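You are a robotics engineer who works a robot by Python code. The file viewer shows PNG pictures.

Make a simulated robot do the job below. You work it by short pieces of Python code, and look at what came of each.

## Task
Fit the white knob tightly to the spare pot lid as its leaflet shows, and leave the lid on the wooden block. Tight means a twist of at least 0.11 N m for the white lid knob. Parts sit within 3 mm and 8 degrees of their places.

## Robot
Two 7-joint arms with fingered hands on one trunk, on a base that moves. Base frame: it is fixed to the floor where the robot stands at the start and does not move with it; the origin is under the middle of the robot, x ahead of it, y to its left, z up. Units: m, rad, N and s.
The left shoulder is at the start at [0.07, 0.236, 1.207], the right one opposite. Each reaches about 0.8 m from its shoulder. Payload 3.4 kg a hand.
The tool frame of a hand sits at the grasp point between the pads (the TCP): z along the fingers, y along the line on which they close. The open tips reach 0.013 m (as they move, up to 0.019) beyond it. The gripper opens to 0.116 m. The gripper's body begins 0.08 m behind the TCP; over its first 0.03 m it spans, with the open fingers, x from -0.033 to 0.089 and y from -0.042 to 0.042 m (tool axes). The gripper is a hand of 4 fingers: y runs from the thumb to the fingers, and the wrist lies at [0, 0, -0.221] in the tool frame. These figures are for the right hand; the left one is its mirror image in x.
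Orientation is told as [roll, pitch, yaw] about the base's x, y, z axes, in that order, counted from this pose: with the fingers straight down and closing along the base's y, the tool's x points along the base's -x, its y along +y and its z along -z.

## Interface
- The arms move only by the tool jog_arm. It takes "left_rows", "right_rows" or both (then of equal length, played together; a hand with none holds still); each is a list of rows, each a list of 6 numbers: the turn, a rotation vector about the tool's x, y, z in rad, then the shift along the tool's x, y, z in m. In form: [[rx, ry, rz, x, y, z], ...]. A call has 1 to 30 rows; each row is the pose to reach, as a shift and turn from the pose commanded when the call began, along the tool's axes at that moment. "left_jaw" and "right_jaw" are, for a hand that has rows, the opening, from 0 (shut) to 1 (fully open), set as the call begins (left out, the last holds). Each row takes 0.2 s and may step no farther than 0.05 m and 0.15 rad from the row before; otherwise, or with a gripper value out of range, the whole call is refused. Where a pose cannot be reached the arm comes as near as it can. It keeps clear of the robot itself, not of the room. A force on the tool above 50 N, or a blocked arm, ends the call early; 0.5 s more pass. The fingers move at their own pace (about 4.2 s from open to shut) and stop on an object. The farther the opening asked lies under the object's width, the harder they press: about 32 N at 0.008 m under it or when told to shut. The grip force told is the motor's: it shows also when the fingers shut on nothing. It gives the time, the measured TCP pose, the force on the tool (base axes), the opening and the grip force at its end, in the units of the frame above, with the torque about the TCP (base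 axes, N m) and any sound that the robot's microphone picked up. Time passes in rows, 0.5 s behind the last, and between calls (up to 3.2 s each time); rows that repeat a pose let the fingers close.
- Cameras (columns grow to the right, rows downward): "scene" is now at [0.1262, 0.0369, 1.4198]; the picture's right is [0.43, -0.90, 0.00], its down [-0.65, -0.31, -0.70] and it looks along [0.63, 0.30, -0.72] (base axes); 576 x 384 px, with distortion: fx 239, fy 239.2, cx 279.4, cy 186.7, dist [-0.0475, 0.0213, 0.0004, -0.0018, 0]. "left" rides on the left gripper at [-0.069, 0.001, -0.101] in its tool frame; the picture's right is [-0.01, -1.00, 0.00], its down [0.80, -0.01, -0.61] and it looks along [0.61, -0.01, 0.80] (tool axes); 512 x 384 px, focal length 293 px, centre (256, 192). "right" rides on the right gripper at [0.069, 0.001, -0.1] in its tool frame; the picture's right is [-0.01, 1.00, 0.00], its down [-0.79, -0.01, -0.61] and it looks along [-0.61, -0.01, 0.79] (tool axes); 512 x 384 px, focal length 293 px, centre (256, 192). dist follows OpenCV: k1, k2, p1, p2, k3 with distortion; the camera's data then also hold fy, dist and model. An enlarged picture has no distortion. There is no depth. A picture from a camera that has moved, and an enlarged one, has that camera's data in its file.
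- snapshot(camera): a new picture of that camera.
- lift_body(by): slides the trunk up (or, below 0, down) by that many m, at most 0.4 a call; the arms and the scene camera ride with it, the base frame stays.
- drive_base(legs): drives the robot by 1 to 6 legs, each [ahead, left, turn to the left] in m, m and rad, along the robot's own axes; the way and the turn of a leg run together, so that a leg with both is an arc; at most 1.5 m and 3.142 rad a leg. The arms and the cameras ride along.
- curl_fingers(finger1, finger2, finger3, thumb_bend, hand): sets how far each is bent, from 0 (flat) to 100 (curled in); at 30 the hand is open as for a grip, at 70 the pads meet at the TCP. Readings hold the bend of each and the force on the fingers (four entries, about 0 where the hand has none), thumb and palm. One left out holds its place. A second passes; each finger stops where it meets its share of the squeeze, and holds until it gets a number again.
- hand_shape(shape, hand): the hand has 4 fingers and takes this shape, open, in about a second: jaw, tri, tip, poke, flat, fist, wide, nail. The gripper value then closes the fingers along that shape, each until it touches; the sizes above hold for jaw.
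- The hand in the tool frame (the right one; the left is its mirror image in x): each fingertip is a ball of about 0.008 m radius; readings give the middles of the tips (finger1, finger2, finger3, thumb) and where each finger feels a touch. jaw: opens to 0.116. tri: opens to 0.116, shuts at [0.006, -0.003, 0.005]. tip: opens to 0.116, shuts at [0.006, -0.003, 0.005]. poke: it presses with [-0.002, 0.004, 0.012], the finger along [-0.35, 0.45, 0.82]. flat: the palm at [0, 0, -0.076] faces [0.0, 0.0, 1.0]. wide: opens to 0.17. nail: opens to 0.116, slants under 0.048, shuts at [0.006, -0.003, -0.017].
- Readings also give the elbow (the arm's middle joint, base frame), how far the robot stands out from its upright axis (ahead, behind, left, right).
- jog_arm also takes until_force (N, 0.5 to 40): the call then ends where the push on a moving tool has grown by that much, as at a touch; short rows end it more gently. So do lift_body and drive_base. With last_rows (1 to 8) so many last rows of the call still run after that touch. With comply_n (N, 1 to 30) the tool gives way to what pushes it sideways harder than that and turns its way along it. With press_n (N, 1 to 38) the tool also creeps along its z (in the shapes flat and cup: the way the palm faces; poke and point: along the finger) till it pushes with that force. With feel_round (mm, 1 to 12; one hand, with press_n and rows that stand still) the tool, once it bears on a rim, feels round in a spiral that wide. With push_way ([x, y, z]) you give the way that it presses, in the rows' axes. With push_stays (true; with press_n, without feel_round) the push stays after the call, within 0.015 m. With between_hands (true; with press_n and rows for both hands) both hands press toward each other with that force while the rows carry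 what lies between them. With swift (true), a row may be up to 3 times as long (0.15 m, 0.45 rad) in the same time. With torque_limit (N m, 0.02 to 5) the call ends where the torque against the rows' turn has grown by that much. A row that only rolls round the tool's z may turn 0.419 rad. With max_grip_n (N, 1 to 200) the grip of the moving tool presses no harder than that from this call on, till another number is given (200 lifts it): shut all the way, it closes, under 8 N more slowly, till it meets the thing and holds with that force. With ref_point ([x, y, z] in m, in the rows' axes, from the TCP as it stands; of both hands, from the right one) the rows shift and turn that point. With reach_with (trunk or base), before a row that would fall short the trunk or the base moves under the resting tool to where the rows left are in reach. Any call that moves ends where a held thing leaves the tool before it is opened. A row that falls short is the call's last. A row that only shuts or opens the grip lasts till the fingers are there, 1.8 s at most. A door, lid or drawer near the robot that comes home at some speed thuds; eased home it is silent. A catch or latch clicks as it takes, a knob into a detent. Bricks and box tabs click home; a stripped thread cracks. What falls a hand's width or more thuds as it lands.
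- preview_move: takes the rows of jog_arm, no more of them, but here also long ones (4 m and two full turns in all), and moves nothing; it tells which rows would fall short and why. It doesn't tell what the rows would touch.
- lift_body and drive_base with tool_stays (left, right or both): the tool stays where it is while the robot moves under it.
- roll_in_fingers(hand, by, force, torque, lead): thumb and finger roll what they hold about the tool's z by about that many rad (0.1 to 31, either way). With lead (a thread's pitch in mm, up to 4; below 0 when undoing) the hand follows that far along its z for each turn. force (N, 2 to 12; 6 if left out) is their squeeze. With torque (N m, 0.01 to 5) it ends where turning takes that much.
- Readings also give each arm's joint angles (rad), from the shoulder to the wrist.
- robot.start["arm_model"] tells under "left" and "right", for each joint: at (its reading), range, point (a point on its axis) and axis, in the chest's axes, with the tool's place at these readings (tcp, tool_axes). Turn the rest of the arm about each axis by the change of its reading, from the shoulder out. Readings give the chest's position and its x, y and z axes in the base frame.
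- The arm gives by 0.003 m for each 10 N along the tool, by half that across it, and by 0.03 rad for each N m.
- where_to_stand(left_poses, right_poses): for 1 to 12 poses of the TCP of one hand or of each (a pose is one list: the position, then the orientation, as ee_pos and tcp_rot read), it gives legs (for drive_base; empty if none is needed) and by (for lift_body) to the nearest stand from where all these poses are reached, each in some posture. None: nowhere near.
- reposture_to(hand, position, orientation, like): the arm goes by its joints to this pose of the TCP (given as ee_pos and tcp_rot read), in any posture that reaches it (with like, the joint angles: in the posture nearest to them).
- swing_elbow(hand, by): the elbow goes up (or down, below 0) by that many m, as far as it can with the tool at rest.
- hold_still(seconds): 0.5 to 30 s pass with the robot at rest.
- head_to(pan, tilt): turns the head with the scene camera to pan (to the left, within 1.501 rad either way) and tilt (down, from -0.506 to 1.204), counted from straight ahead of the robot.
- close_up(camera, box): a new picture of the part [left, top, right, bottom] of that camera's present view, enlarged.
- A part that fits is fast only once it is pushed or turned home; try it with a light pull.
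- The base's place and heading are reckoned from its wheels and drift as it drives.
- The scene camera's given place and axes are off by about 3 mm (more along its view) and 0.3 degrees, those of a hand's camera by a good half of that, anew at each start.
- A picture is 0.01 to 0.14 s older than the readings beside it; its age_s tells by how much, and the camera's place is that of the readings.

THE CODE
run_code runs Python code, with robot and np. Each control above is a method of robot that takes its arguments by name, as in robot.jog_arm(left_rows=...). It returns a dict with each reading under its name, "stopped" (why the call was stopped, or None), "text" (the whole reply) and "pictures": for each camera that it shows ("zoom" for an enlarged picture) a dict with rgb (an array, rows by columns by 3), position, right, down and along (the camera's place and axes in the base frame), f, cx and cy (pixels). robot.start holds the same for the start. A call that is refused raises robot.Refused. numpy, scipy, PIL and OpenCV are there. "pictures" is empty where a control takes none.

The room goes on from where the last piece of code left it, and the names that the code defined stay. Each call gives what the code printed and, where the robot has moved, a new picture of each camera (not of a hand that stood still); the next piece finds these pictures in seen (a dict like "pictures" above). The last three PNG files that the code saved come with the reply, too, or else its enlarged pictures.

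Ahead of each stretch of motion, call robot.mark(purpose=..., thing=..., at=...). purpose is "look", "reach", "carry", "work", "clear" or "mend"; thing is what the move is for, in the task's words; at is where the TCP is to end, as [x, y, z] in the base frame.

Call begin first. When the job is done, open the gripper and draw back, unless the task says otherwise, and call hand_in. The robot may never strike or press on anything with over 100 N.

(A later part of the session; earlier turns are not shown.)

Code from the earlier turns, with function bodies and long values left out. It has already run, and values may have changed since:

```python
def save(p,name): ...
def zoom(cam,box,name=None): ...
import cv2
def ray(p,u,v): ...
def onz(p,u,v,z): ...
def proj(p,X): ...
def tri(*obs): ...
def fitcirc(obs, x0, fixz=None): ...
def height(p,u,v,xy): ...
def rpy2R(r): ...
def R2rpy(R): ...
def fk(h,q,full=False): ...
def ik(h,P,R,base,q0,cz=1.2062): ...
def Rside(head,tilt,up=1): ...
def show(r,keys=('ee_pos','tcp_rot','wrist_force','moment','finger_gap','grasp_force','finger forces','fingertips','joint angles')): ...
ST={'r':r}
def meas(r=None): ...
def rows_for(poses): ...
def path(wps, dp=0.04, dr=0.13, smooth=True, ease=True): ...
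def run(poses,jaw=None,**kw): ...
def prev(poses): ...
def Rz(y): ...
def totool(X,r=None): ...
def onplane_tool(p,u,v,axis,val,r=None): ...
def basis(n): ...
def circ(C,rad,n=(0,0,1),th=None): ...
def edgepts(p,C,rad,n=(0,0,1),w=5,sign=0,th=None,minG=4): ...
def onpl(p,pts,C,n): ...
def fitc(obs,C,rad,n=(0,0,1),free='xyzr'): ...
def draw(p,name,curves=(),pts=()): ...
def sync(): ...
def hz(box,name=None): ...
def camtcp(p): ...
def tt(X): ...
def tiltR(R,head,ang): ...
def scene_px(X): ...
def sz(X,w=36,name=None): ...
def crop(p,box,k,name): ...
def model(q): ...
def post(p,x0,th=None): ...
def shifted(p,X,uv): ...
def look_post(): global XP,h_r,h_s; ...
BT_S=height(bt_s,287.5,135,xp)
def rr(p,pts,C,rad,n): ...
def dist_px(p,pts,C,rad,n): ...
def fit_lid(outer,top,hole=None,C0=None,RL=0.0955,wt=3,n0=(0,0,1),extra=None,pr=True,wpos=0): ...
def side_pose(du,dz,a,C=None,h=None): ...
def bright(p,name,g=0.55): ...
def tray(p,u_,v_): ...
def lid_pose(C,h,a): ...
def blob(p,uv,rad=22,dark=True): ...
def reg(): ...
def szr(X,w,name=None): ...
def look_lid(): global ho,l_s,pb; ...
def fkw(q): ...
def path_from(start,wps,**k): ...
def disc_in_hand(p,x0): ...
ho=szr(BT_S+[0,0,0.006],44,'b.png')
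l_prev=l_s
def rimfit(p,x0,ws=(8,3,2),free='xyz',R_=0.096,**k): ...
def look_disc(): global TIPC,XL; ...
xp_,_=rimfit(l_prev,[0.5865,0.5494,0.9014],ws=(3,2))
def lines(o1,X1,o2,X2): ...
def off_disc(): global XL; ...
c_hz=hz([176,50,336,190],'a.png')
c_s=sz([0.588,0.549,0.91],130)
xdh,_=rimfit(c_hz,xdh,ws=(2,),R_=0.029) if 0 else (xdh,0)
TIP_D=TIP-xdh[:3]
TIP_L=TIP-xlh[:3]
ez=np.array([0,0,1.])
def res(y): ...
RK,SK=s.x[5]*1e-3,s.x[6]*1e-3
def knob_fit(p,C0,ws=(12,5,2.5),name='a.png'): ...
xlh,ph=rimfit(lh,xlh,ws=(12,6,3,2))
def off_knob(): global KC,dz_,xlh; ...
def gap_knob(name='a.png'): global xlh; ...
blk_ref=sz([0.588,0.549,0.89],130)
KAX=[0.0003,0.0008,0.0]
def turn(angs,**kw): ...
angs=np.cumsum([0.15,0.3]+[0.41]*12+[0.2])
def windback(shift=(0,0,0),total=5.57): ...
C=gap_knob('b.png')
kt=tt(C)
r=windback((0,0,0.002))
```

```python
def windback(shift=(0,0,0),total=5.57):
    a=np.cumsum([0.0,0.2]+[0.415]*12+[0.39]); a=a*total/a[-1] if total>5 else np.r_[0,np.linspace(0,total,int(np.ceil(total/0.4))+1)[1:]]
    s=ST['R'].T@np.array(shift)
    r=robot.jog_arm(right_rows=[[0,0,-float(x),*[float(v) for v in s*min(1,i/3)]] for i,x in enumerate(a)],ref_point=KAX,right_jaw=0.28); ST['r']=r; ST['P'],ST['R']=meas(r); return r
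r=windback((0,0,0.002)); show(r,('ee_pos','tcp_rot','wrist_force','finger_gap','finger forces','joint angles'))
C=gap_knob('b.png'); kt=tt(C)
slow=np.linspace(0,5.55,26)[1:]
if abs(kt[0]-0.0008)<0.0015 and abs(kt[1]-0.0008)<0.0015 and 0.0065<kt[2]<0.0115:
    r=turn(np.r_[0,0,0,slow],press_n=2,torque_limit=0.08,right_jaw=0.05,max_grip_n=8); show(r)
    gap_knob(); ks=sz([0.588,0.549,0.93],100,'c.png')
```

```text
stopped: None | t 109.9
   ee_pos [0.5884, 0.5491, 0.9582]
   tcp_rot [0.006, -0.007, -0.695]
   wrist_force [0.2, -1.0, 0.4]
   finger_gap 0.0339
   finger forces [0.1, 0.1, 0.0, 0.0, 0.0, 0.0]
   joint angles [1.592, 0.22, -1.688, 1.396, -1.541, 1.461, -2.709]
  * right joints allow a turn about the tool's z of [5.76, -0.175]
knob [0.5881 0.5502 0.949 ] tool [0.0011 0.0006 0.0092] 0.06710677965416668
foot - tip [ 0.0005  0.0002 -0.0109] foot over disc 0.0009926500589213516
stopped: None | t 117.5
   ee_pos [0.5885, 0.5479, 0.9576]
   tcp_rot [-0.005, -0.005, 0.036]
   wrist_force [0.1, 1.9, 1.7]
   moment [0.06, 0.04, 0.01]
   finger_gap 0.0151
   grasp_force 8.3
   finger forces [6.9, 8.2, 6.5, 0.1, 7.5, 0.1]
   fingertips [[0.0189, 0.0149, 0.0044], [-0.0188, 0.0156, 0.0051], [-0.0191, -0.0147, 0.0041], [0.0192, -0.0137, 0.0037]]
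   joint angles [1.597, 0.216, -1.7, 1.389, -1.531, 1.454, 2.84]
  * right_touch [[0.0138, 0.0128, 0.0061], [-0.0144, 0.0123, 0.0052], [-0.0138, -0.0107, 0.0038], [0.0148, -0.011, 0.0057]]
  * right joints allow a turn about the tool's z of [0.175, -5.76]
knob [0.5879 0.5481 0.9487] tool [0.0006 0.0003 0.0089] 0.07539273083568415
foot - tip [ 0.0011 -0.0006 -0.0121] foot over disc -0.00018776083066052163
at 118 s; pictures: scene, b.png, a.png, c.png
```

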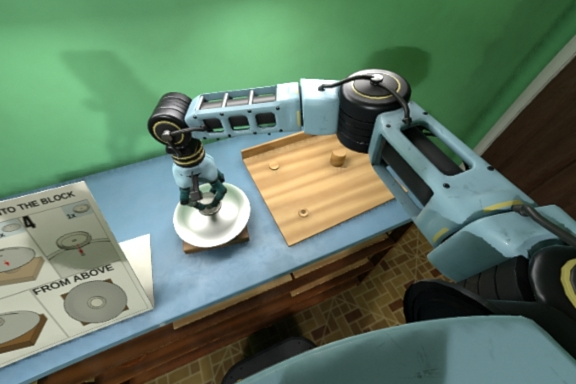

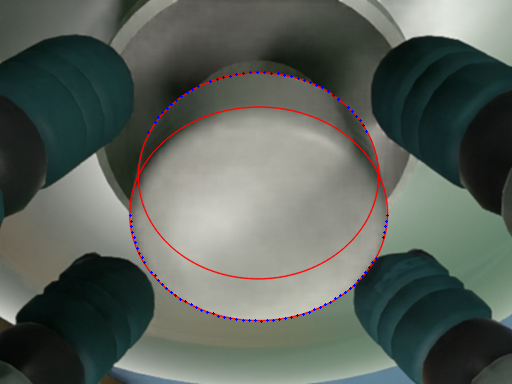

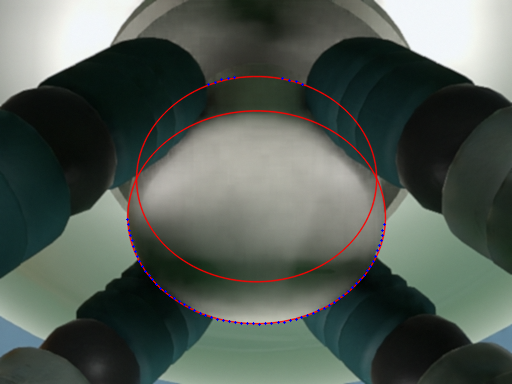

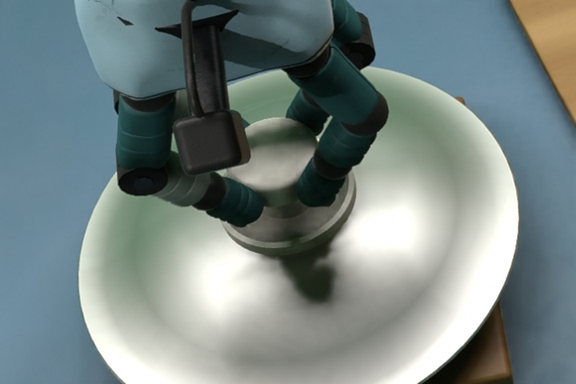

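```python
r=windback((0,0.0005,-0.0003),total=5.55); show(r,('ee_pos','tcp_rot','wrist_force','finger_gap','finger forces','joint angles'))
C=gap_knob('b.png'); kt=tt(C)
if abs(kt[0]-0.0008)<0.0015 and abs(kt[1]-0.0008)<0.0015 and 0.0065<kt[2]<0.0115:
    r=turn(np.r_[0,0,0,slow],press_n=2,torque_limit=0.08,right_jaw=0.05,max_grip_n=8); show(r)
    gap_knob(); ks=sz([0.588,0.549,0.89],130,'c.png')
```

```text
stopped: None | t 121.7
   ee_pos [0.5876, 0.5483, 0.9568]
   tcp_rot [0.003, -0.009, -0.702]
   wrist_force [-0.5, 0.0, -0.4]
   finger_gap 0.0335
   finger forces [0.1, 0.1, 0.0, 0.0, 0.1, 0.0]
   joint angles [1.56, 0.223, -1.655, 1.4, -1.578, 1.484, -2.698]
  * right joints allow a turn about the tool's z of [5.76, -0.175]
knob [0.5882 0.5497 0.9489] tool [0.0005 0.0014 0.0079] 0.05903578351597327
foot - tip [ 0.0006  0.0002 -0.0118] foot over disc 9.172362946652246e-05
stopped: stopped in row 28 (right hand): the torque grew by the amount asked; the commanded pose is now the measured one | t 129.4
   ee_pos [0.5888, 0.5487, 0.9557]
   tcp_rot [-0.005, -0.005, 0.034]
   wrist_force [-0.7, 1.0, 1.3]
   moment [0.04, -0.01, 0.03]
   finger_gap 0.017
   grasp_force 8.4
   finger forces [8.0, 7.2, 7.8, 0.0, 7.6, 0.0]
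   fingertips [[0.0188, 0.0149, 0.0042], [-0.0188, 0.0151, 0.0039], [-0.0187, -0.0147, 0.0041], [0.0192, -0.0134, 0.0035]]
   joint angles [1.513, 0.223, -1.599, 1.389, -1.625, 1.52, 2.841]
  * right_touch [[0.0144, 0.0104, 0.0053], [-0.0155, 0.0121, 0.0041], [-0.0143, -0.0115, 0.0052], [0.0152, -0.0117, 0.0037]]
  * right joints allow a turn about the tool's z of [0.175, -5.76]
  * stopped in row 28 (right hand) the torque grew by the amount asked; the commanded pose is now the measured one
knob [0.5885 0.5487 0.9487] tool [0.0003 0.0001 0.007 ] 0.05512237535257661
foot - tip [ 0.0026 -0.0005 -0.0125] foot over disc -0.0005879941909459063
at 129 s; pictures: scene, b.png, a.png, c.png
```

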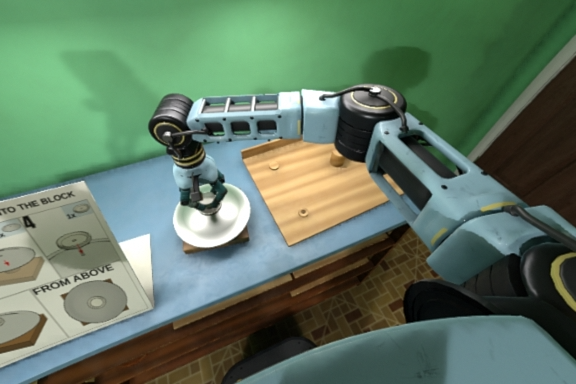

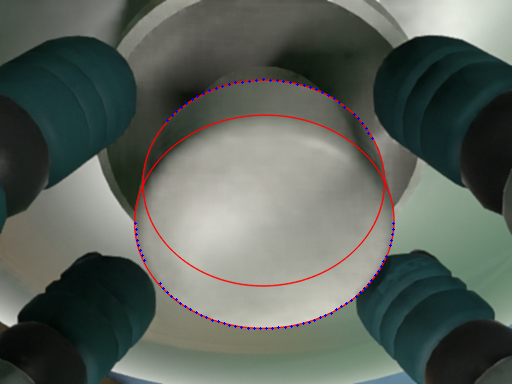

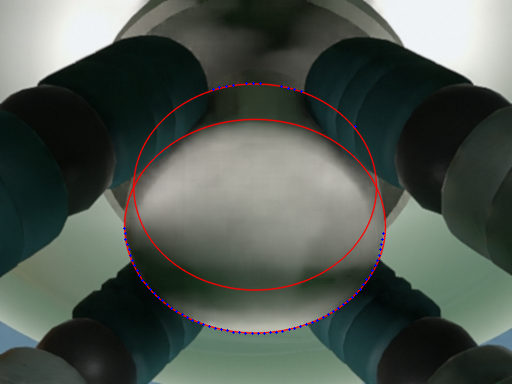

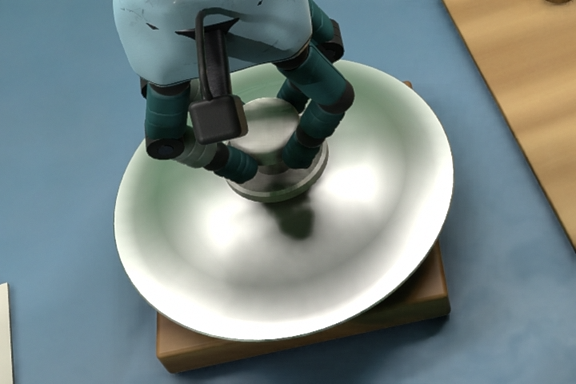

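```python
r=windback((-0.0003,0.0002,0.0015),total=3.0); show(r,('ee_pos','tcp_rot','wrist_force','moment','finger_gap','finger forces','joint angles'))
C=gap_knob('b.png'); kt=tt(C)
def lid_state():
    p=sz([0.588,0.549,0.89],130,'c.png'); x=np.array([0.5865,0.5494,0.9012,0.096,0,0])
    for w in (8,3,2):
        pts=edgepts(p,x,0.096,n=(x[4],x[5],1),w=w,minG=4); x,e=fitc([(p,pts)],x,0.096,n=(x[4],x[5],1),free='xyzab')
    print('lid',x,e); return p
p1=lid_state()
if abs(kt[0]-0.0008)<0.0015 and abs(kt[1]-0.0008)<0.0015 and 0.0065<kt[2]<0.0115:
    r=turn(np.r_[0,0,0,np.arange(1,27)*0.08],press_n=2,torque_limit=0.14,right_jaw=0.05,max_grip_n=9); show(r)
    gap_knob(); p2=lid_state()
```

```text
stopped: None | t 132.4
   ee_pos [0.588, 0.5489, 0.9575]
   tcp_rot [0.006, 0.007, 3.041]
   wrist_force [0.9, 0.0, 0.0]
   moment [-0.01, -0.03, 0.0]
   finger_gap 0.0346
   finger forces [0.0, 0.1, 0.0, 0.1, 0.0, 0.0]
   joint angles [1.532, 0.215, -1.62, 1.388, -1.606, 1.511, -0.161]
  * right joints allow a turn about the tool's z of [3.142, -2.793]
knob [0.59   0.5478 0.9495] tool [0.0021 0.0009 0.008 ] 0.08097326549817013
foot - tip [ 0.0004  0.     -0.012 ] foot over disc -6.586137171227247e-05
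lid [ 0.5855  0.55    0.9011  0.096  -0.0005  0.0014] 0.07140087989740707
stopped: None | t 141.0
   ee_pos [0.5881, 0.5496, 0.9554]
   tcp_rot [-0.004, -0.002, 0.957]
   wrist_force [2.5, 1.6, 3.3]
   moment [0.06, -0.02, 0.02]
   finger_gap 0.0189
   grasp_force 9.1
   finger forces [8.3, 7.8, 9.1, 0.0, 7.0, 0.1]
   fingertips [[0.0188, 0.0155, 0.004], [-0.0193, 0.014, 0.0043], [-0.0196, -0.0136, 0.004], [0.018, -0.0151, 0.003]]
   joint angles [1.508, 0.222, -1.588, 1.391, -1.634, 1.527, 1.92]
  * right_touch [[0.0141, 0.0118, 0.0047], [-0.0138, 0.0103, 0.004], [-0.0136, -0.0111, 0.0033], [0.0143, -0.0124, 0.0043]]
  * right joints allow a turn about the tool's z of [1.047, -4.887]
knob [0.5884 0.5493 0.9466] tool [ 0.0001 -0.0003  0.0088] 0.04781664579787959
foot - tip [ 0.0011  0.0004 -0.0137] foot over disc -0.0017891177739473019
lid [ 0.586   0.5508  0.901   0.096  -0.004   0.0001] 0.042151905866838035
at 141 s; pictures: scene, right, b.png, a.png, c.png
```

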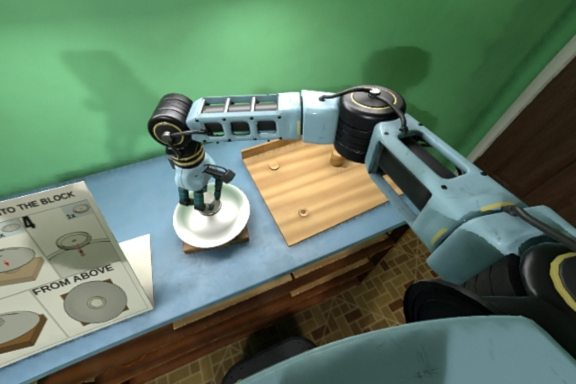

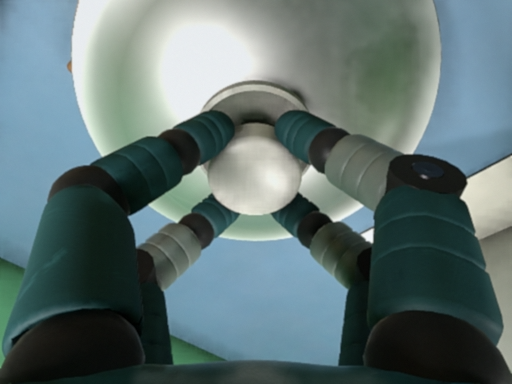

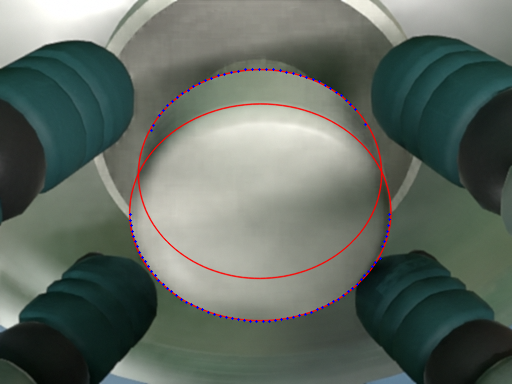

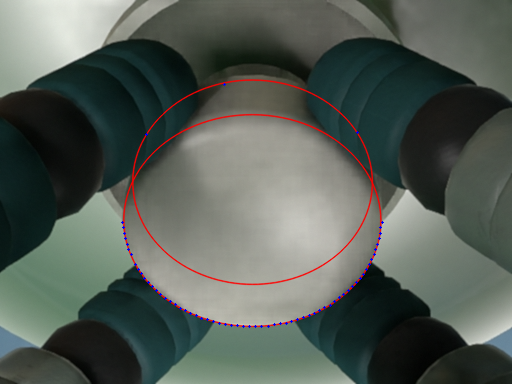

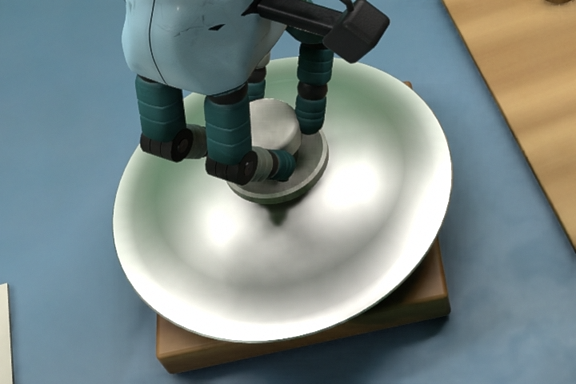

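```python
print([l for l in r['text'].split('\n') if not l.startswith(('left_','right_'))])
s1=sz([0.587,0.55,0.942],36,'a.png')
h1=hz([206,72,306,147],'b.png')
h2=hz([60,0,160,130],'c.png')
def phase(p,C,rad,th,sign=0,w=3,Ns=range(16,100,4)):
    pts=edgepts(p,C,rad,w=w,sign=sign,minG=2,th=th)
    x,e=fitc([(p,pts)],C,rad,free='xyr'); X=onpl(p,pts,x[:3],ez)-x[:3]
    a=np.unwrap(np.arctan2(X[:,1],X[:,0])); d=(np.linalg.norm(X,axis=1)-x[3])*1e3; ok=abs(d)<0.35
    a,d=a[ok],d[ok]; d=d-np.polyval(np.polyfit(a,d,4),a)
    out=[(N,np.mean(d*np.exp(1j*N*a))) for N in Ns]; N,z=max(out,key=lambda t:abs(t[1]))
    return N,round(2*abs(z),3),round(np.degrees(np.angle(z))/N,2),len(a)
print('after placing',phase(c_hz,xdh,0.029,np.radians(np.arange(-60,75,0.5)),-1))
```

```text
['time: 141.0', "right joints allow a turn about the tool's z of: [1.047, -4.887]", 'trunk travel left (down, up): [-0.717, 0.223]', 'robot x, y, heading: [0.1025, 0.4794, 0.136]', 'stands out: [0.55, 0.263, 0.556, 0.327]', 'chest position: [0.104, 0.4833, 1.212]', 'chest axes: [[0.9909, 0.1347, -0.0026], [-0.1347, 0.9909, -0.0018], [0.0023, 0.0022, 1.0]]', 'head pan, tilt: [-0.401, 0.902]']
after placing (48, np.float64(0.021), np.float64(-2.41), 270)
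at 141 s; pictures: a.png, b.png, c.png
```

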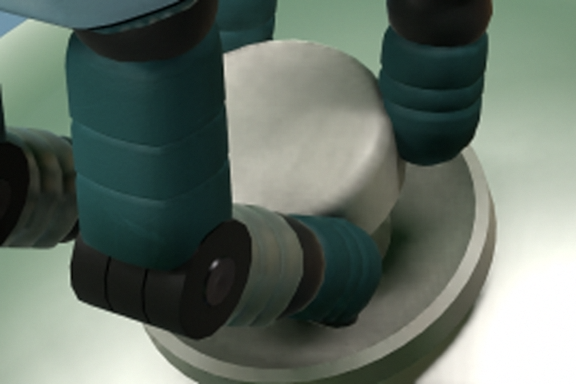

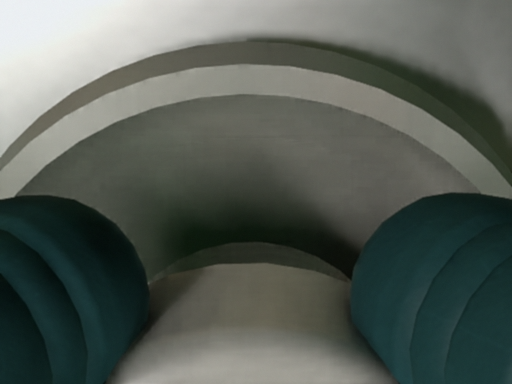

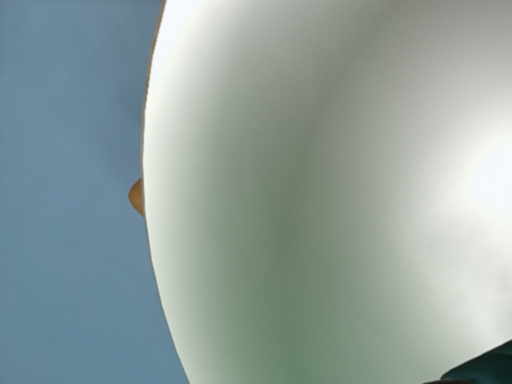

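```python
def lidphase(p,x0=(0.5865,0.5494,0.9012)):
    x=np.r_[np.array(x0)[:3],0.096,0,0]
    for w in (8,3,2):
        pts=edgepts(p,x,0.096,n=(x[4],x[5],1),w=w,minG=4,th=np.radians(np.arange(0,360,0.5 if w==2 else 3))); x,e=fitc([(p,pts)],x,0.096,n=(x[4],x[5],1),free='xyzab')
    X=onpl(p,pts,x[:3],np.array([x[4],x[5],1]))-x[:3]; a=np.arctan2(X[:,1],X[:,0]); d=(np.linalg.norm(X,axis=1)-0.096)*1e3
    from scipy.ndimage import median_filter
    d=d-median_filter(d,31,mode='wrap'); ok=abs(d)<0.35; z=np.mean(d[ok]*np.exp(48j*a[ok]))
    return x,round(2*abs(z),3),round(np.degrees(np.angle(z))/48,2)
for nm,p in (('lid placed',l_prev),('disc placed',c_s),('before screwing',blk_ref),('stroke5',ks),('released',p1),('now',p2)): print(nm,*lidphase(p))
hx=np.arctan2(ST['R'][1,0],ST['R'][0,0])
x,e=fitc([(h1,[(2,172),(60,120),(150,79),(245,64),(350,80),(440,122),(505,180)])],xlh[:3]+TIP_L-TIP_D,0.029,free='xy')
print('disc now',phase(h1,x,0.029,hx+np.radians(np.arange(-50,50,0.5)),-1))
```

```text
lid placed [ 0.5867  0.5495  0.901   0.096  -0.0002  0.0007] 0.003 1.68
disc placed [ 0.5868  0.5495  0.9009  0.096  -0.0006  0.0006] 0.002 3.16
before screwing [ 0.5866  0.5495  0.9011  0.096  -0.0134  0.006 ] 0.008 -3.01
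stroke5 [ 0.5855  0.5499  0.9011  0.096   0.0076 -0.0102] 0.007 -0.66
released [ 0.5855  0.55    0.901   0.096  -0.      0.0013] 0.007 2.38
now [ 0.586   0.5508  0.9009  0.096  -0.0037 -0.0003] 0.011 -1.56
disc now (48, np.float64(0.027), np.float64(3.0), 186)
at 141 s; pictures: none, as the robot has not moved
```

```python
def discphase():
    global xlh
    hx=np.arctan2(ST['R'][1,0],ST['R'][0,0]); h1=hz([206,72,306,147],'b.png')
    x,e=fitc([(h1,[(2,172),(60,120),(150,79),(245,64),(350,80),(440,122),(505,180)])],xlh[:3]+TIP_L-TIP_D,0.029,free='xy')
    for w in (12,5):
        pts=edgepts(h1,x,0.029,w=w,sign=-1,minG=2,th=hx+np.radians(np.arange(-50,50,2))); x,e=fitc([(h1,pts)],x,0.029,free='xy')
    print('disc',phase(h1,x,0.029,hx+np.radians(np.arange(-50,50,0.5)),-1))
    lh=hz([0,0,512,384]); xlh,_=rimfit(lh,xlh,ws=(10,5,2)); h2=hz([370,0,470,130])
    print('lid',phase(h2,xlh,0.096,hx+np.radians(np.arange(-130,-40,0.25)),0,w=5,Ns=range(24,200,4)))
discphase()
r=turn(np.arange(1,9)*0.85/8,press_n=2,torque_limit=0.14); show(r,('ee_pos','tcp_rot','wrist_force','moment','finger forces','joint angles'))
discphase(); s2=sz([0.587,0.55,0.942],36,'a.png')
```

```text
disc (48, np.float64(0.027), np.float64(2.99), 186)
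lid (72, np.float64(0.035), np.float64(-1.32), 154)
stopped: None | t 143.2
   ee_pos [0.5891, 0.5492, 0.9556]
   tcp_rot [-0.004, -0.002, 0.108]
   wrist_force [2.6, 1.2, 2.0]
   moment [0.03, -0.09, 0.05]
   finger forces [9.6, 8.6, 10.8, 0.0, 7.9, 0.0]
   joint angles [1.496, 0.222, -1.573, 1.389, -1.648, 1.541, 2.768]
  * right_touch [[0.0137, 0.0121, 0.0055], [-0.014, 0.0112, 0.0038], [-0.0139, -0.0113, 0.0035], [0.0136, -0.0121, 0.0033]]
  * right joints allow a turn about the tool's z of [0.175, -5.76]
disc (48, np.float64(0.025), np.float64(0.86), 187)
lid (72, np.float64(0.036), np.float64(1.58), 154)
at 143 s; pictures: scene, right, b.png, a.png
```

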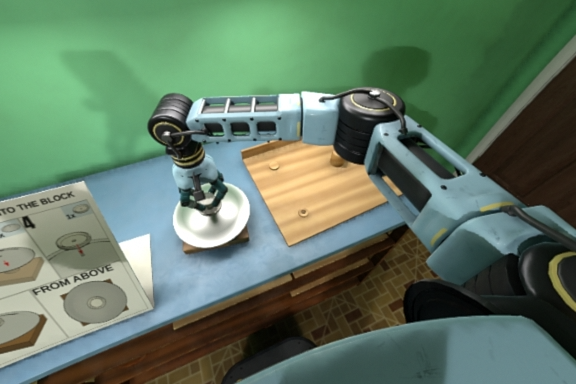

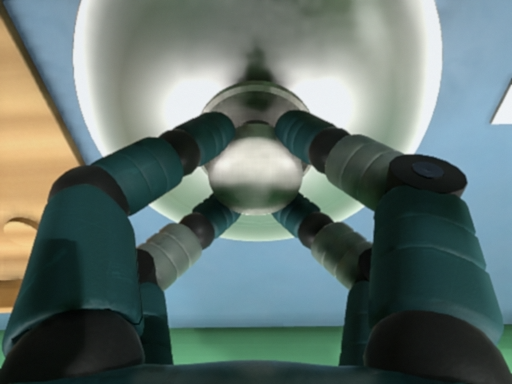

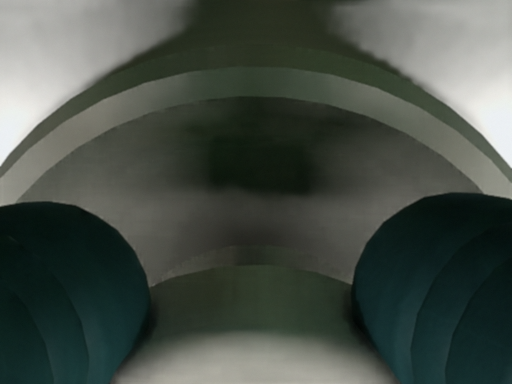

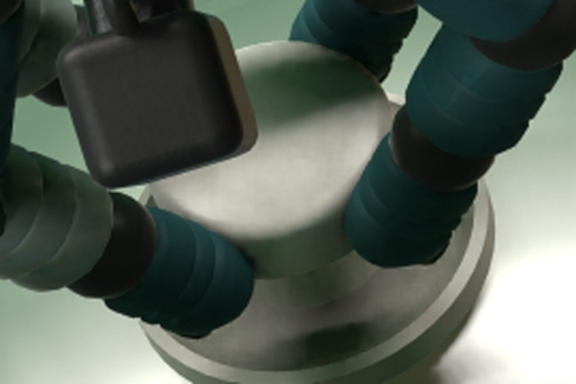

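```python
r=windback((0.0009,0.0004,0.0005),total=4.0); show(r,('ee_pos','tcp_rot','wrist_force','moment','finger_gap','finger forces','joint angles'))
C=gap_knob('b.png'); kt=tt(C); discphase(); s3=sz([0.587,0.55,0.942],36,'c.png')
if abs(kt[0]-0.0008)<0.0018 and abs(kt[1]-0.0008)<0.0018 and 0.0065<kt[2]<0.0115:
    r=turn(np.r_[0,0,0,np.arange(1,17)*0.09],press_n=3,torque_limit=0.14,right_jaw=0.05,max_grip_n=9); show(r)
    discphase(); s4=sz([0.587,0.55,0.942],36,'a.png')
```

```text
stopped: None | t 146.6
   ee_pos [0.5871, 0.5486, 0.955]
   tcp_rot [0.004, -0.001, -2.176]
   wrist_force [0.7, 0.0, -0.2]
   moment [0.01, 0.0, 0.0]
   finger_gap 0.0336
   finger forces [0.1, 0.1, 0.1, 0.1, 0.0, 0.0]
   joint angles [1.527, 0.218, -1.614, 1.389, -1.609, 1.51, -1.23]
  * right joints allow a turn about the tool's z of [4.189, -1.745]
knob [0.5884 0.5488 0.9479] tool [0.0009 0.0009 0.0071] 0.059202479993325854
foot - tip [-0.0001 -0.001  -0.0121] foot over disc -0.00016886175872132814
disc (48, np.float64(0.025), np.float64(-0.42), 187)
lid (72, np.float64(0.037), np.float64(0.26), 155)
stopped: None | t 154.1
   ee_pos [0.5873, 0.549, 0.9549]
   tcp_rot [-0.002, 0.01, 2.668]
   wrist_force [0.1, -1.7, 4.5]
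   moment [0.0, 0.09, 0.03]
   finger_gap 0.0197
   grasp_force 9.1
   finger forces [6.8, 7.3, 7.5, 0.0, 6.1, 0.1]
   fingertips [[0.0194, 0.0153, 0.0026], [-0.0188, 0.0149, 0.0039], [-0.0195, -0.0147, 0.0042], [0.0188, -0.0151, 0.0028]]
   joint angles [1.51, 0.216, -1.597, 1.386, -1.634, 1.52, 0.211]
  * right_touch [[0.0152, 0.0117, 0.0032], [-0.0149, 0.0105, 0.0051], [-0.0151, -0.0106, 0.0034], [0.0147, -0.0112, 0.0039]]
  * right joints allow a turn about the tool's z of [2.793, -3.142]
disc (48, np.float64(0.024), np.float64(-0.07), 187)
lid (68, np.float64(0.079), np.float64(-0.56), 137)
at 154 s; pictures: scene, right, c.png, b.png, a.png
```

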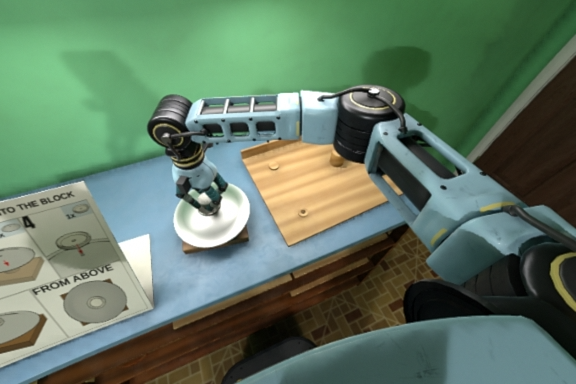

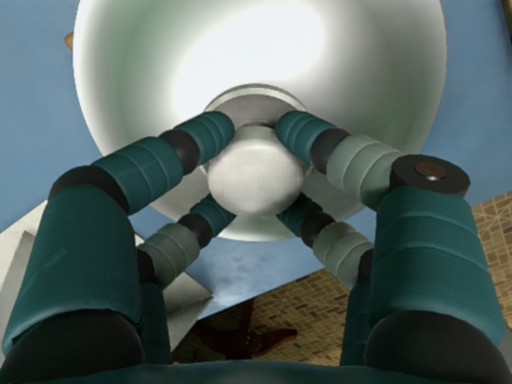

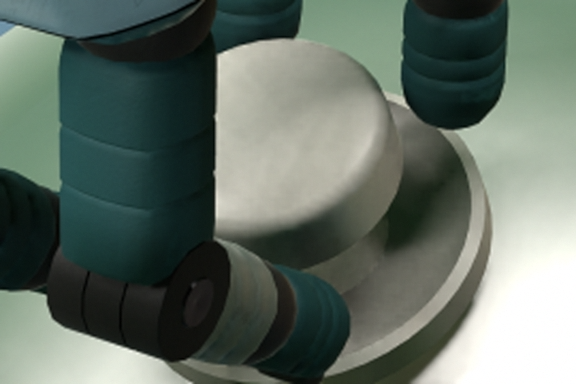

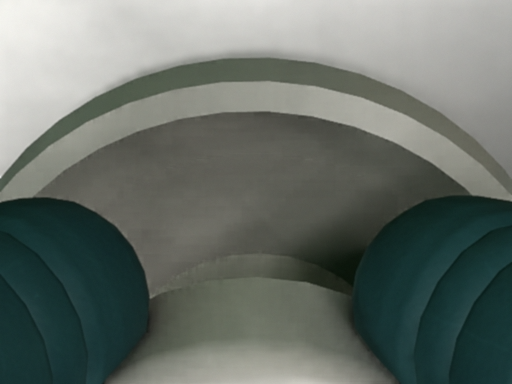

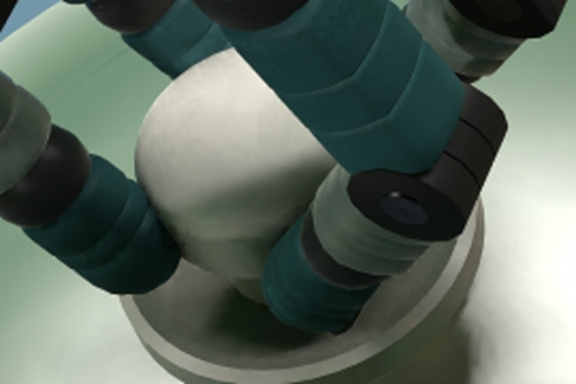

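```python
p3=lid_state()
def track(pa,pb,X,h=22):
    ua,ub=proj(pa,X),proj(pb,X); g=lambda p:cv2.cvtColor(np.asarray(p['rgb']).astype(np.uint8),cv2.COLOR_RGB2GRAY).astype(np.float32)
    A=cv2.resize(cv2.getRectSubPix(g(pa),(2*h+1,2*h+1),tuple(map(float,ua))),None,fx=4,fy=4); B=cv2.resize(cv2.getRectSubPix(g(pb),(2*h+21,2*h+21),tuple(map(float,ub))),None,fx=4,fy=4)
    m=cv2.matchTemplate(B,A,cv2.TM_CCOEFF_NORMED); j,i=np.unravel_index(m.argmax(),m.shape); return onz(pb,*(ub+[i/4-10,j/4-10]),X[2])-X
cA,cB=onz(p1,166,362,0.86),onz(p1,447,308,0.86)
for nm,p in (('before screwing',blk_ref),('released',p1),('p2',p2),('now',p3)): print(nm,track(c_s,p,cA,12),track(c_s,p,cB,14))
print('bolt over lid top',BT_S-height(ho if False else l_prev,284,180,BT_S) if 0 else height(l_prev,277.5,162.5,xp_)-height(l_prev,284,180,xp_))
crop(l_prev,(255,148,310,195),10,'a.png')
```

```text
lid [ 0.5863  0.5497  0.9011  0.096  -0.0047  0.0215] 0.06506697103390735
before screwing [ 0.0002 -0.0005  0.    ] [-0.     -0.0001  0.    ]
released [ 0.0001 -0.0005  0.    ] [-0.0002 -0.0001  0.    ]
p2 [-0.     -0.0007  0.    ] [-0.0002 -0.0001  0.    ]
now [ 0.     -0.0005  0.    ] [-0.0002 -0.0001  0.    ]
bolt over lid top [ 0.0001 -0.0003  0.0171]
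at 154 s; pictures: c.png, a.png
```

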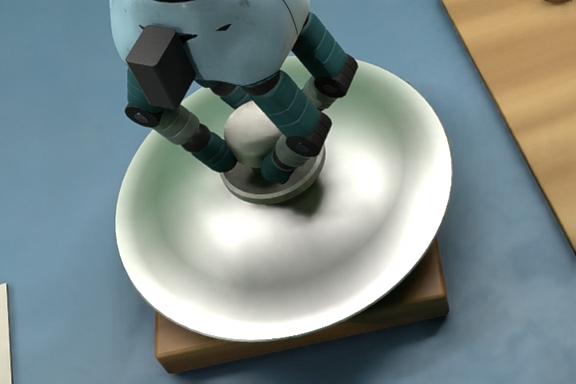

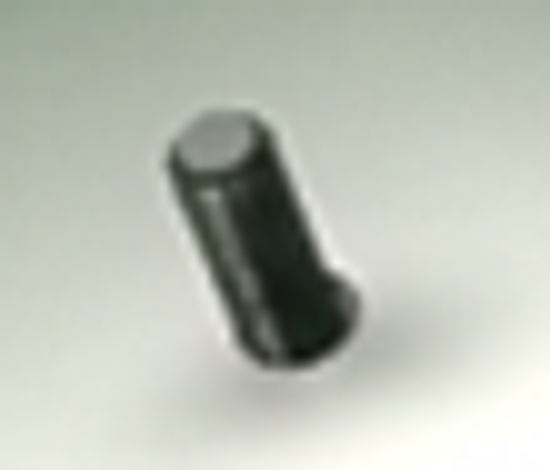

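```python
def turn2(angs,shift=(0,0,0),**kw):
    s=ST['R'].T@np.array(shift)
    r=robot.jog_arm(right_rows=[[0,0,float(x),*[float(v) for v in s*min(1,(i+1)/3)]] for i,x in enumerate(angs)],ref_point=KAX,**kw); ST['r']=r; ST['P'],ST['R']=meas(r); return r
r=turn2(np.arange(1,21)*2.55/20,(0.0002,-0.0005,0),press_n=2,torque_limit=0.14); show(r)
discphase(); s4=sz([0.587,0.55,0.942],36,'a.png'); p3=lid_state()
```

```text
stopped: None | t 158.6
   ee_pos [0.5879, 0.5495, 0.9555]
   tcp_rot [-0.003, -0.006, 0.116]
   wrist_force [-0.6, 1.8, 2.4]
   moment [0.01, 0.0, 0.05]
   finger_gap 0.0192
   grasp_force 8.9
   finger forces [7.7, 6.7, 7.8, 0.1, 5.9, 0.0]
   fingertips [[0.0194, 0.0153, 0.0026], [-0.0189, 0.0153, 0.0046], [-0.0195, -0.0147, 0.0042], [0.019, -0.0149, 0.0042]]
   joint angles [1.468, 0.223, -1.539, 1.389, -1.679, 1.56, 2.754]
  * right_touch [[0.0153, 0.0113, 0.0035], [-0.0148, 0.0108, 0.0053], [-0.015, -0.0113, 0.0048], [0.0161, -0.0115, 0.0042]]
  * right joints allow a turn about the tool's z of [0.175, -5.76]
disc (48, np.float64(0.028), np.float64(-1.65), 185)
lid (72, np.float64(0.031), np.float64(-0.43), 152)
lid [ 0.5854  0.5505  0.901   0.096   0.0053 -0.0101] 0.062333765544536845
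at 159 s; pictures: scene, right, b.png, a.png, c.png
```

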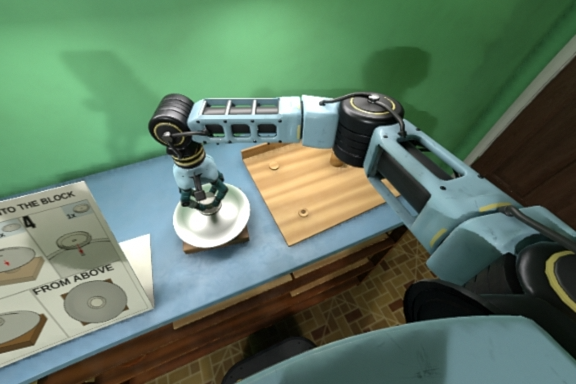

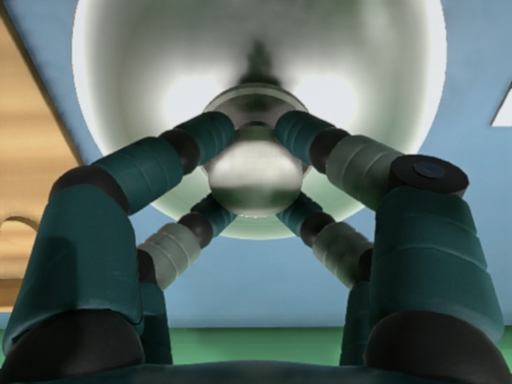

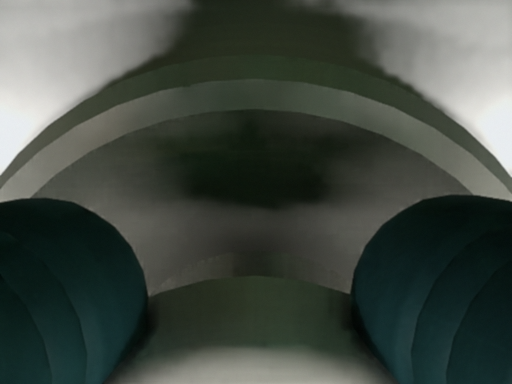

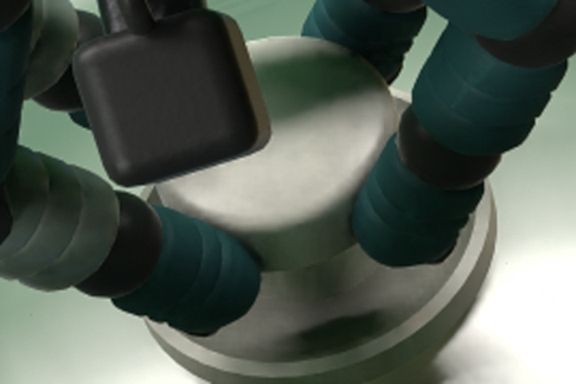

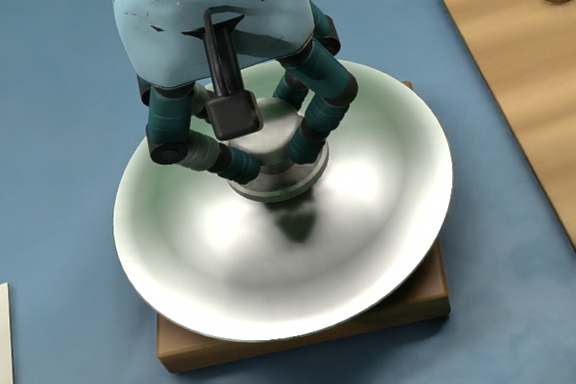

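```python
def knobphase():
    k=hz([200,140,312,224],'a.png'); hx=np.arctan2(ST['R'][1,0],ST['R'][0,0]); x=ST['P']+ST['R']@[0.0005,0.0005,-0.0035]; th=hx+np.radians(np.arange(100,260,0.5))
    for w in (14,5):
        pts=edgepts(k,x,RK,w=w,minG=2,th=th[::4]); x,e=fitc([(k,pts)],x,RK,free='xyz')
    print('knob',phase(k,x,RK,th,0,w=2.5),'hand yaw',np.degrees(R2rpy(ST['R'])[2]).round(2),np.degrees(camtcp(k)[1][2]).round(2))
knobphase()
for i in range(2):
    r=turn2([0.04,0.04],torque_limit=0.14); show(r,('moment','joint angles')); knobphase(); discphase()
```

```text
knob (32, np.float64(0.033), np.float64(5.32), 317) hand yaw 6.65 6.57
stopped: None | t 159.3
   moment [0.03, -0.06, 0.04]
   joint angles [1.466, 0.223, -1.539, 1.391, -1.681, 1.56, 2.796]
  * right_touch [[0.0154, 0.0116, 0.0036], [-0.0151, 0.0119, 0.0052], [-0.0151, -0.0108, 0.0047], [0.0157, -0.0105, 0.0042]]
  * right joints allow a turn about the tool's z of [0.175, -5.76]
knob (32, np.float64(0.032), np.float64(2.92), 317) hand yaw 4.47 4.44
disc (60, np.float64(0.03), np.float64(0.56), 37)
lid (72, np.float64(0.031), np.float64(2.19), 153)
stopped: None | t 159.8
   moment [-0.02, -0.02, 0.02]
   joint angles [1.466, 0.223, -1.538, 1.389, -1.681, 1.562, 2.834]
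  * right_touch [[0.0151, 0.0113, 0.0044], [-0.0154, 0.0116, 0.0051], [-0.0148, -0.0103, 0.0051], [0.0151, -0.0107, 0.0041]]
  * right joints allow a turn about the tool's z of [0.175, -5.76]
knob (32, np.float64(0.034), np.float64(0.43), 318) hand yaw 2.01 2.06
disc (52, np.float64(0.018), np.float64(1.87), 34)
lid (72, np.float64(0.034), np.float64(-0.31), 153)
at 160 s; pictures: scene, right, a.png, b.png
```

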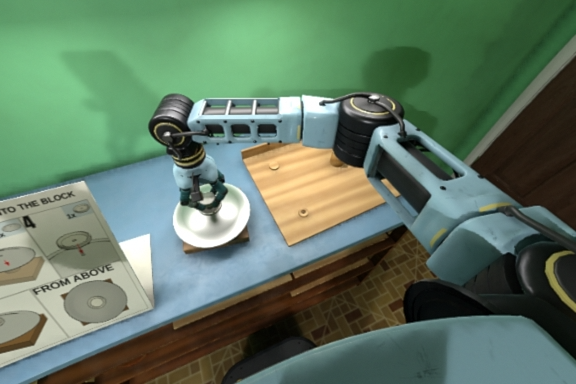

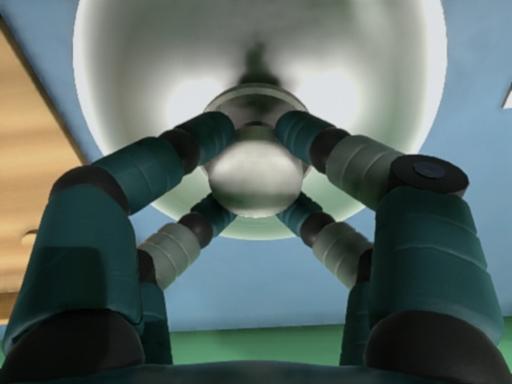

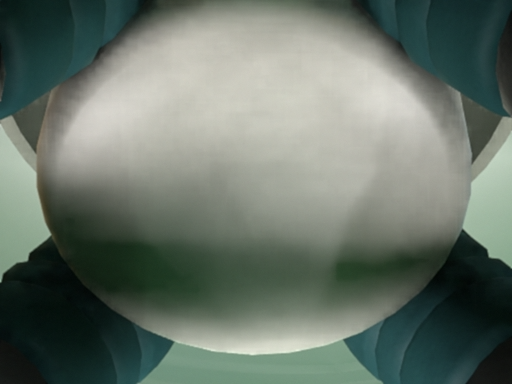

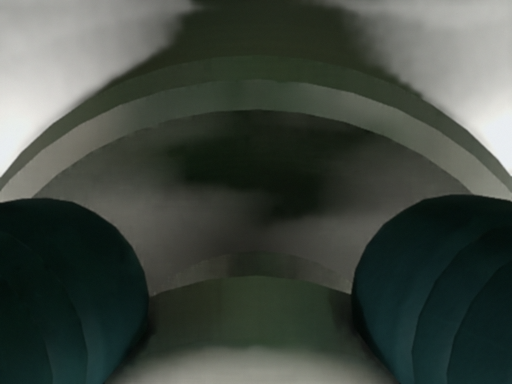

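```python
r=windback((0,0.0003,0.002),total=2.8); show(r,('ee_pos','tcp_rot','wrist_force','moment','finger_gap','finger forces','joint angles'))
C=gap_knob('b.png'); kt=tt(C); p1=lid_state()
sh=ST['R']@np.array([kt[0]-0.0008,kt[1]-0.0006,0]); print(sh)
if np.linalg.norm(sh)<0.002 and 0.007<kt[2]<0.0115:
    r=turn2([0,0,0],sh*0.7,right_jaw=0.03,max_grip_n=14); show(r,('ee_pos','wrist_force','moment','finger forces','fingertips'))
    r=turn2([0]*6,press_n=18); show(r)
    gap_knob(); p2=lid_state()
```

```text
stopped: None | t 162.7
   ee_pos [0.5882, 0.5497, 0.9566]
   tcp_rot [0.002, 0.003, 2.837]
   wrist_force [-0.3, -0.1, -0.3]
   moment [0.01, -0.02, 0.04]
   finger_gap 0.0338
   finger forces [0.0, 0.1, 0.0, 0.0, 0.1, 0.0]
   joint angles [1.506, 0.215, -1.587, 1.381, -1.632, 1.531, 0.037]
  * right joints allow a turn about the tool's z of [2.967, -2.967]
knob [0.589  0.5482 0.9487] tool [0.0012 0.0012 0.0079] 0.08112158647795645
foot - tip [ 0.0004 -0.0005 -0.0123] foot over disc -0.0004135637146235327
lid [ 0.5855  0.5507  0.901   0.096  -0.0003  0.0017] 0.041952149019923723
[ 0.0002 -0.0006  0.    ]
stopped: None | t 164.9
   ee_pos [0.5884, 0.5498, 0.9561]
   wrist_force [0.1, -1.5, 1.3]
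   moment [-0.03, 0.0, -0.02]
   finger forces [8.7, 9.0, 8.8, 0.0, 10.3, 0.1]
   fingertips [[0.0186, 0.0149, 0.0043], [-0.0191, 0.015, 0.0044], [-0.0195, -0.0142, 0.0025], [0.019, -0.0127, 0.0043]]
  * right_touch [[0.0143, 0.0115, 0.0044], [-0.0144, 0.0118, 0.0034], [-0.0137, -0.0112, 0.0037], [0.0145, -0.0097, 0.004]]
  * right joints allow a turn about the tool's z of [2.967, -2.967]
stopped: None | t 166.3
   ee_pos [0.5876, 0.5501, 0.9547]
   tcp_rot [0.002, 0.005, 2.837]
   wrist_force [0.2, -2.4, 18.4]
   moment [-0.07, 0.04, 0.01]
   finger_gap 0.0168
   grasp_force 14.2
   finger forces [16.2, 14.3, 13.5, 0.0, 12.1, 0.0]
   fingertips [[0.0186, 0.0149, 0.0043], [-0.0191, 0.015, 0.0044], [-0.0191, -0.0124, 0.0036], [0.0209, -0.0121, 0.0031]]
   joint angles [1.501, 0.209, -1.588, 1.368, -1.637, 1.525, 0.03]
  * left_mean force [0.07, 0.01, -0.13]
  * right_mean force [0.84, -2.11, 15.43]
  * right_touch [[0.015, 0.0125, 0.0039], [-0.0134, 0.0115, 0.0036], [-0.0152, -0.0101, 0.003], [0.0154, -0.0091, 0.0039]]
  * right joints allow a turn about the tool's z of [2.967, -2.967]
knob [0.5883 0.549  0.9484] tool [0.001  0.0008 0.0063] 0.07157251698025613
foot - tip [-0.0001 -0.0002 -0.0124] foot over disc -0.0004890936418495695
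lid [ 0.5856  0.5507  0.9009  0.096  -0.0045  0.0026] 0.06875088003607743
at 166 s; pictures: scene, right, b.png, a.png, c.png
```

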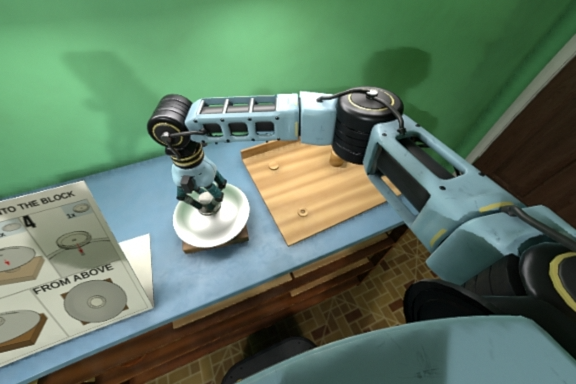

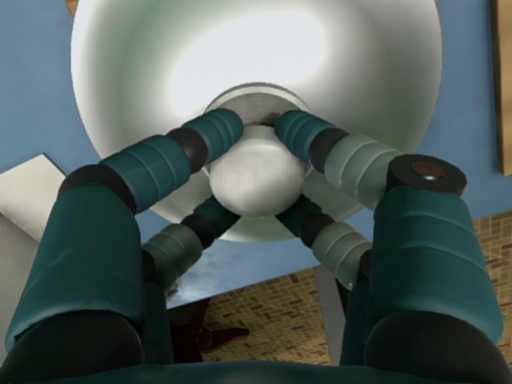

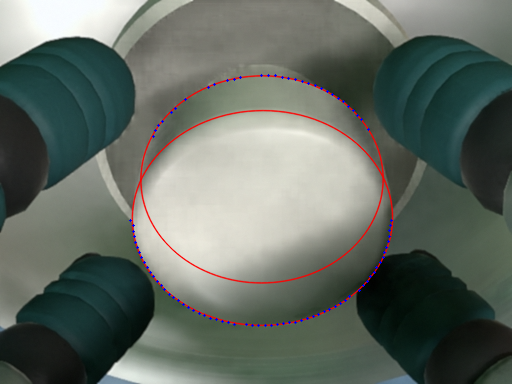

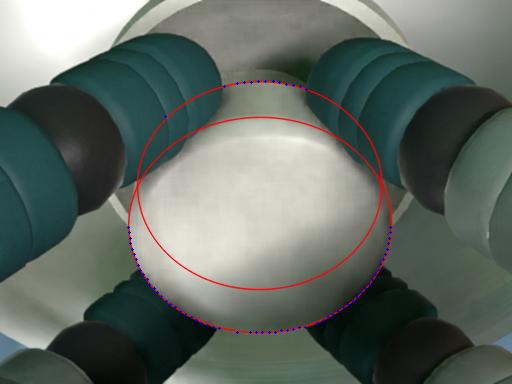

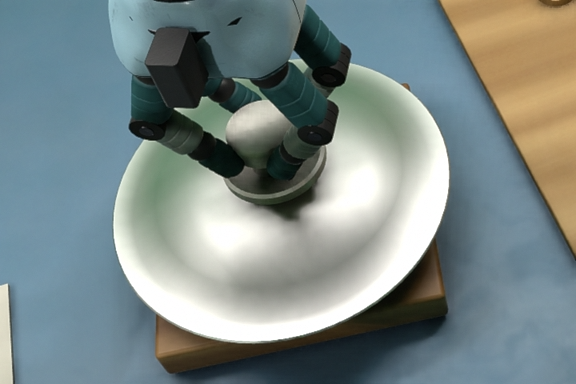

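```python
def safe(f):
    try: f()
    except Exception as ex: print('fit failed',type(ex).__name__)
safe(knobphase); safe(discphase)
r=turn2(np.arange(1,11)*0.06,press_n=18,torque_limit=0.2); show(r)
safe(knobphase); safe(discphase); gap_knob(); p2=lid_state(); print(track(c_s,p2,cA,12),track(c_s,p2,cB,14))
```

```text
knob (32, np.float64(0.033), np.float64(-2.3), 315) hand yaw 162.55 162.54
disc (48, np.float64(0.025), np.float64(2.11), 185)
lid (48, np.float64(0.052), np.float64(0.95), 151)
stopped: None | t 168.8
   ee_pos [0.5879, 0.5499, 0.9546]
   tcp_rot [-0.004, 0.007, 2.245]
   wrist_force [0.5, -3.2, 17.7]
   moment [-0.04, 0.09, 0.12]
   finger_gap 0.0168
   grasp_force 13.5
   finger forces [18.4, 13.6, 14.9, 0.0, 12.7, 0.0]
   fingertips [[0.0186, 0.0149, 0.0043], [-0.0191, 0.015, 0.0044], [-0.0191, -0.0124, 0.0036], [0.0209, -0.0121, 0.0031]]
   joint angles [1.492, 0.209, -1.578, 1.37, -1.649, 1.534, 0.623]
  * right_touch [[0.0151, 0.0123, 0.0044], [-0.0137, 0.0122, 0.0047], [-0.0148, -0.0106, 0.0044], [0.0158, -0.0091, 0.0038]]
  * right joints allow a turn about the tool's z of [2.443, -3.491]
knob (32, np.float64(0.032), np.float64(-0.03), 319) hand yaw 128.63 128.6
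disc (48, np.float64(0.026), np.float64(2.05), 184)
lid (24, np.float64(0.055), np.float64(6.4), 152)
knob [0.5878 0.5487 0.9483] tool [0.0008 0.0009 0.0063] 0.09927502592112572
foot - tip [-0.0005  0.0001 -0.0124] foot over disc -0.0005048911917332477
lid [ 0.5858  0.5508  0.9009  0.096  -0.0064  0.0038] 0.0353306081039495
[ 0.0001 -0.0005  0.    ] [-0.0001 -0.0001  0.    ]
at 169 s; pictures: scene, right, b.png, a.png, c.png
```

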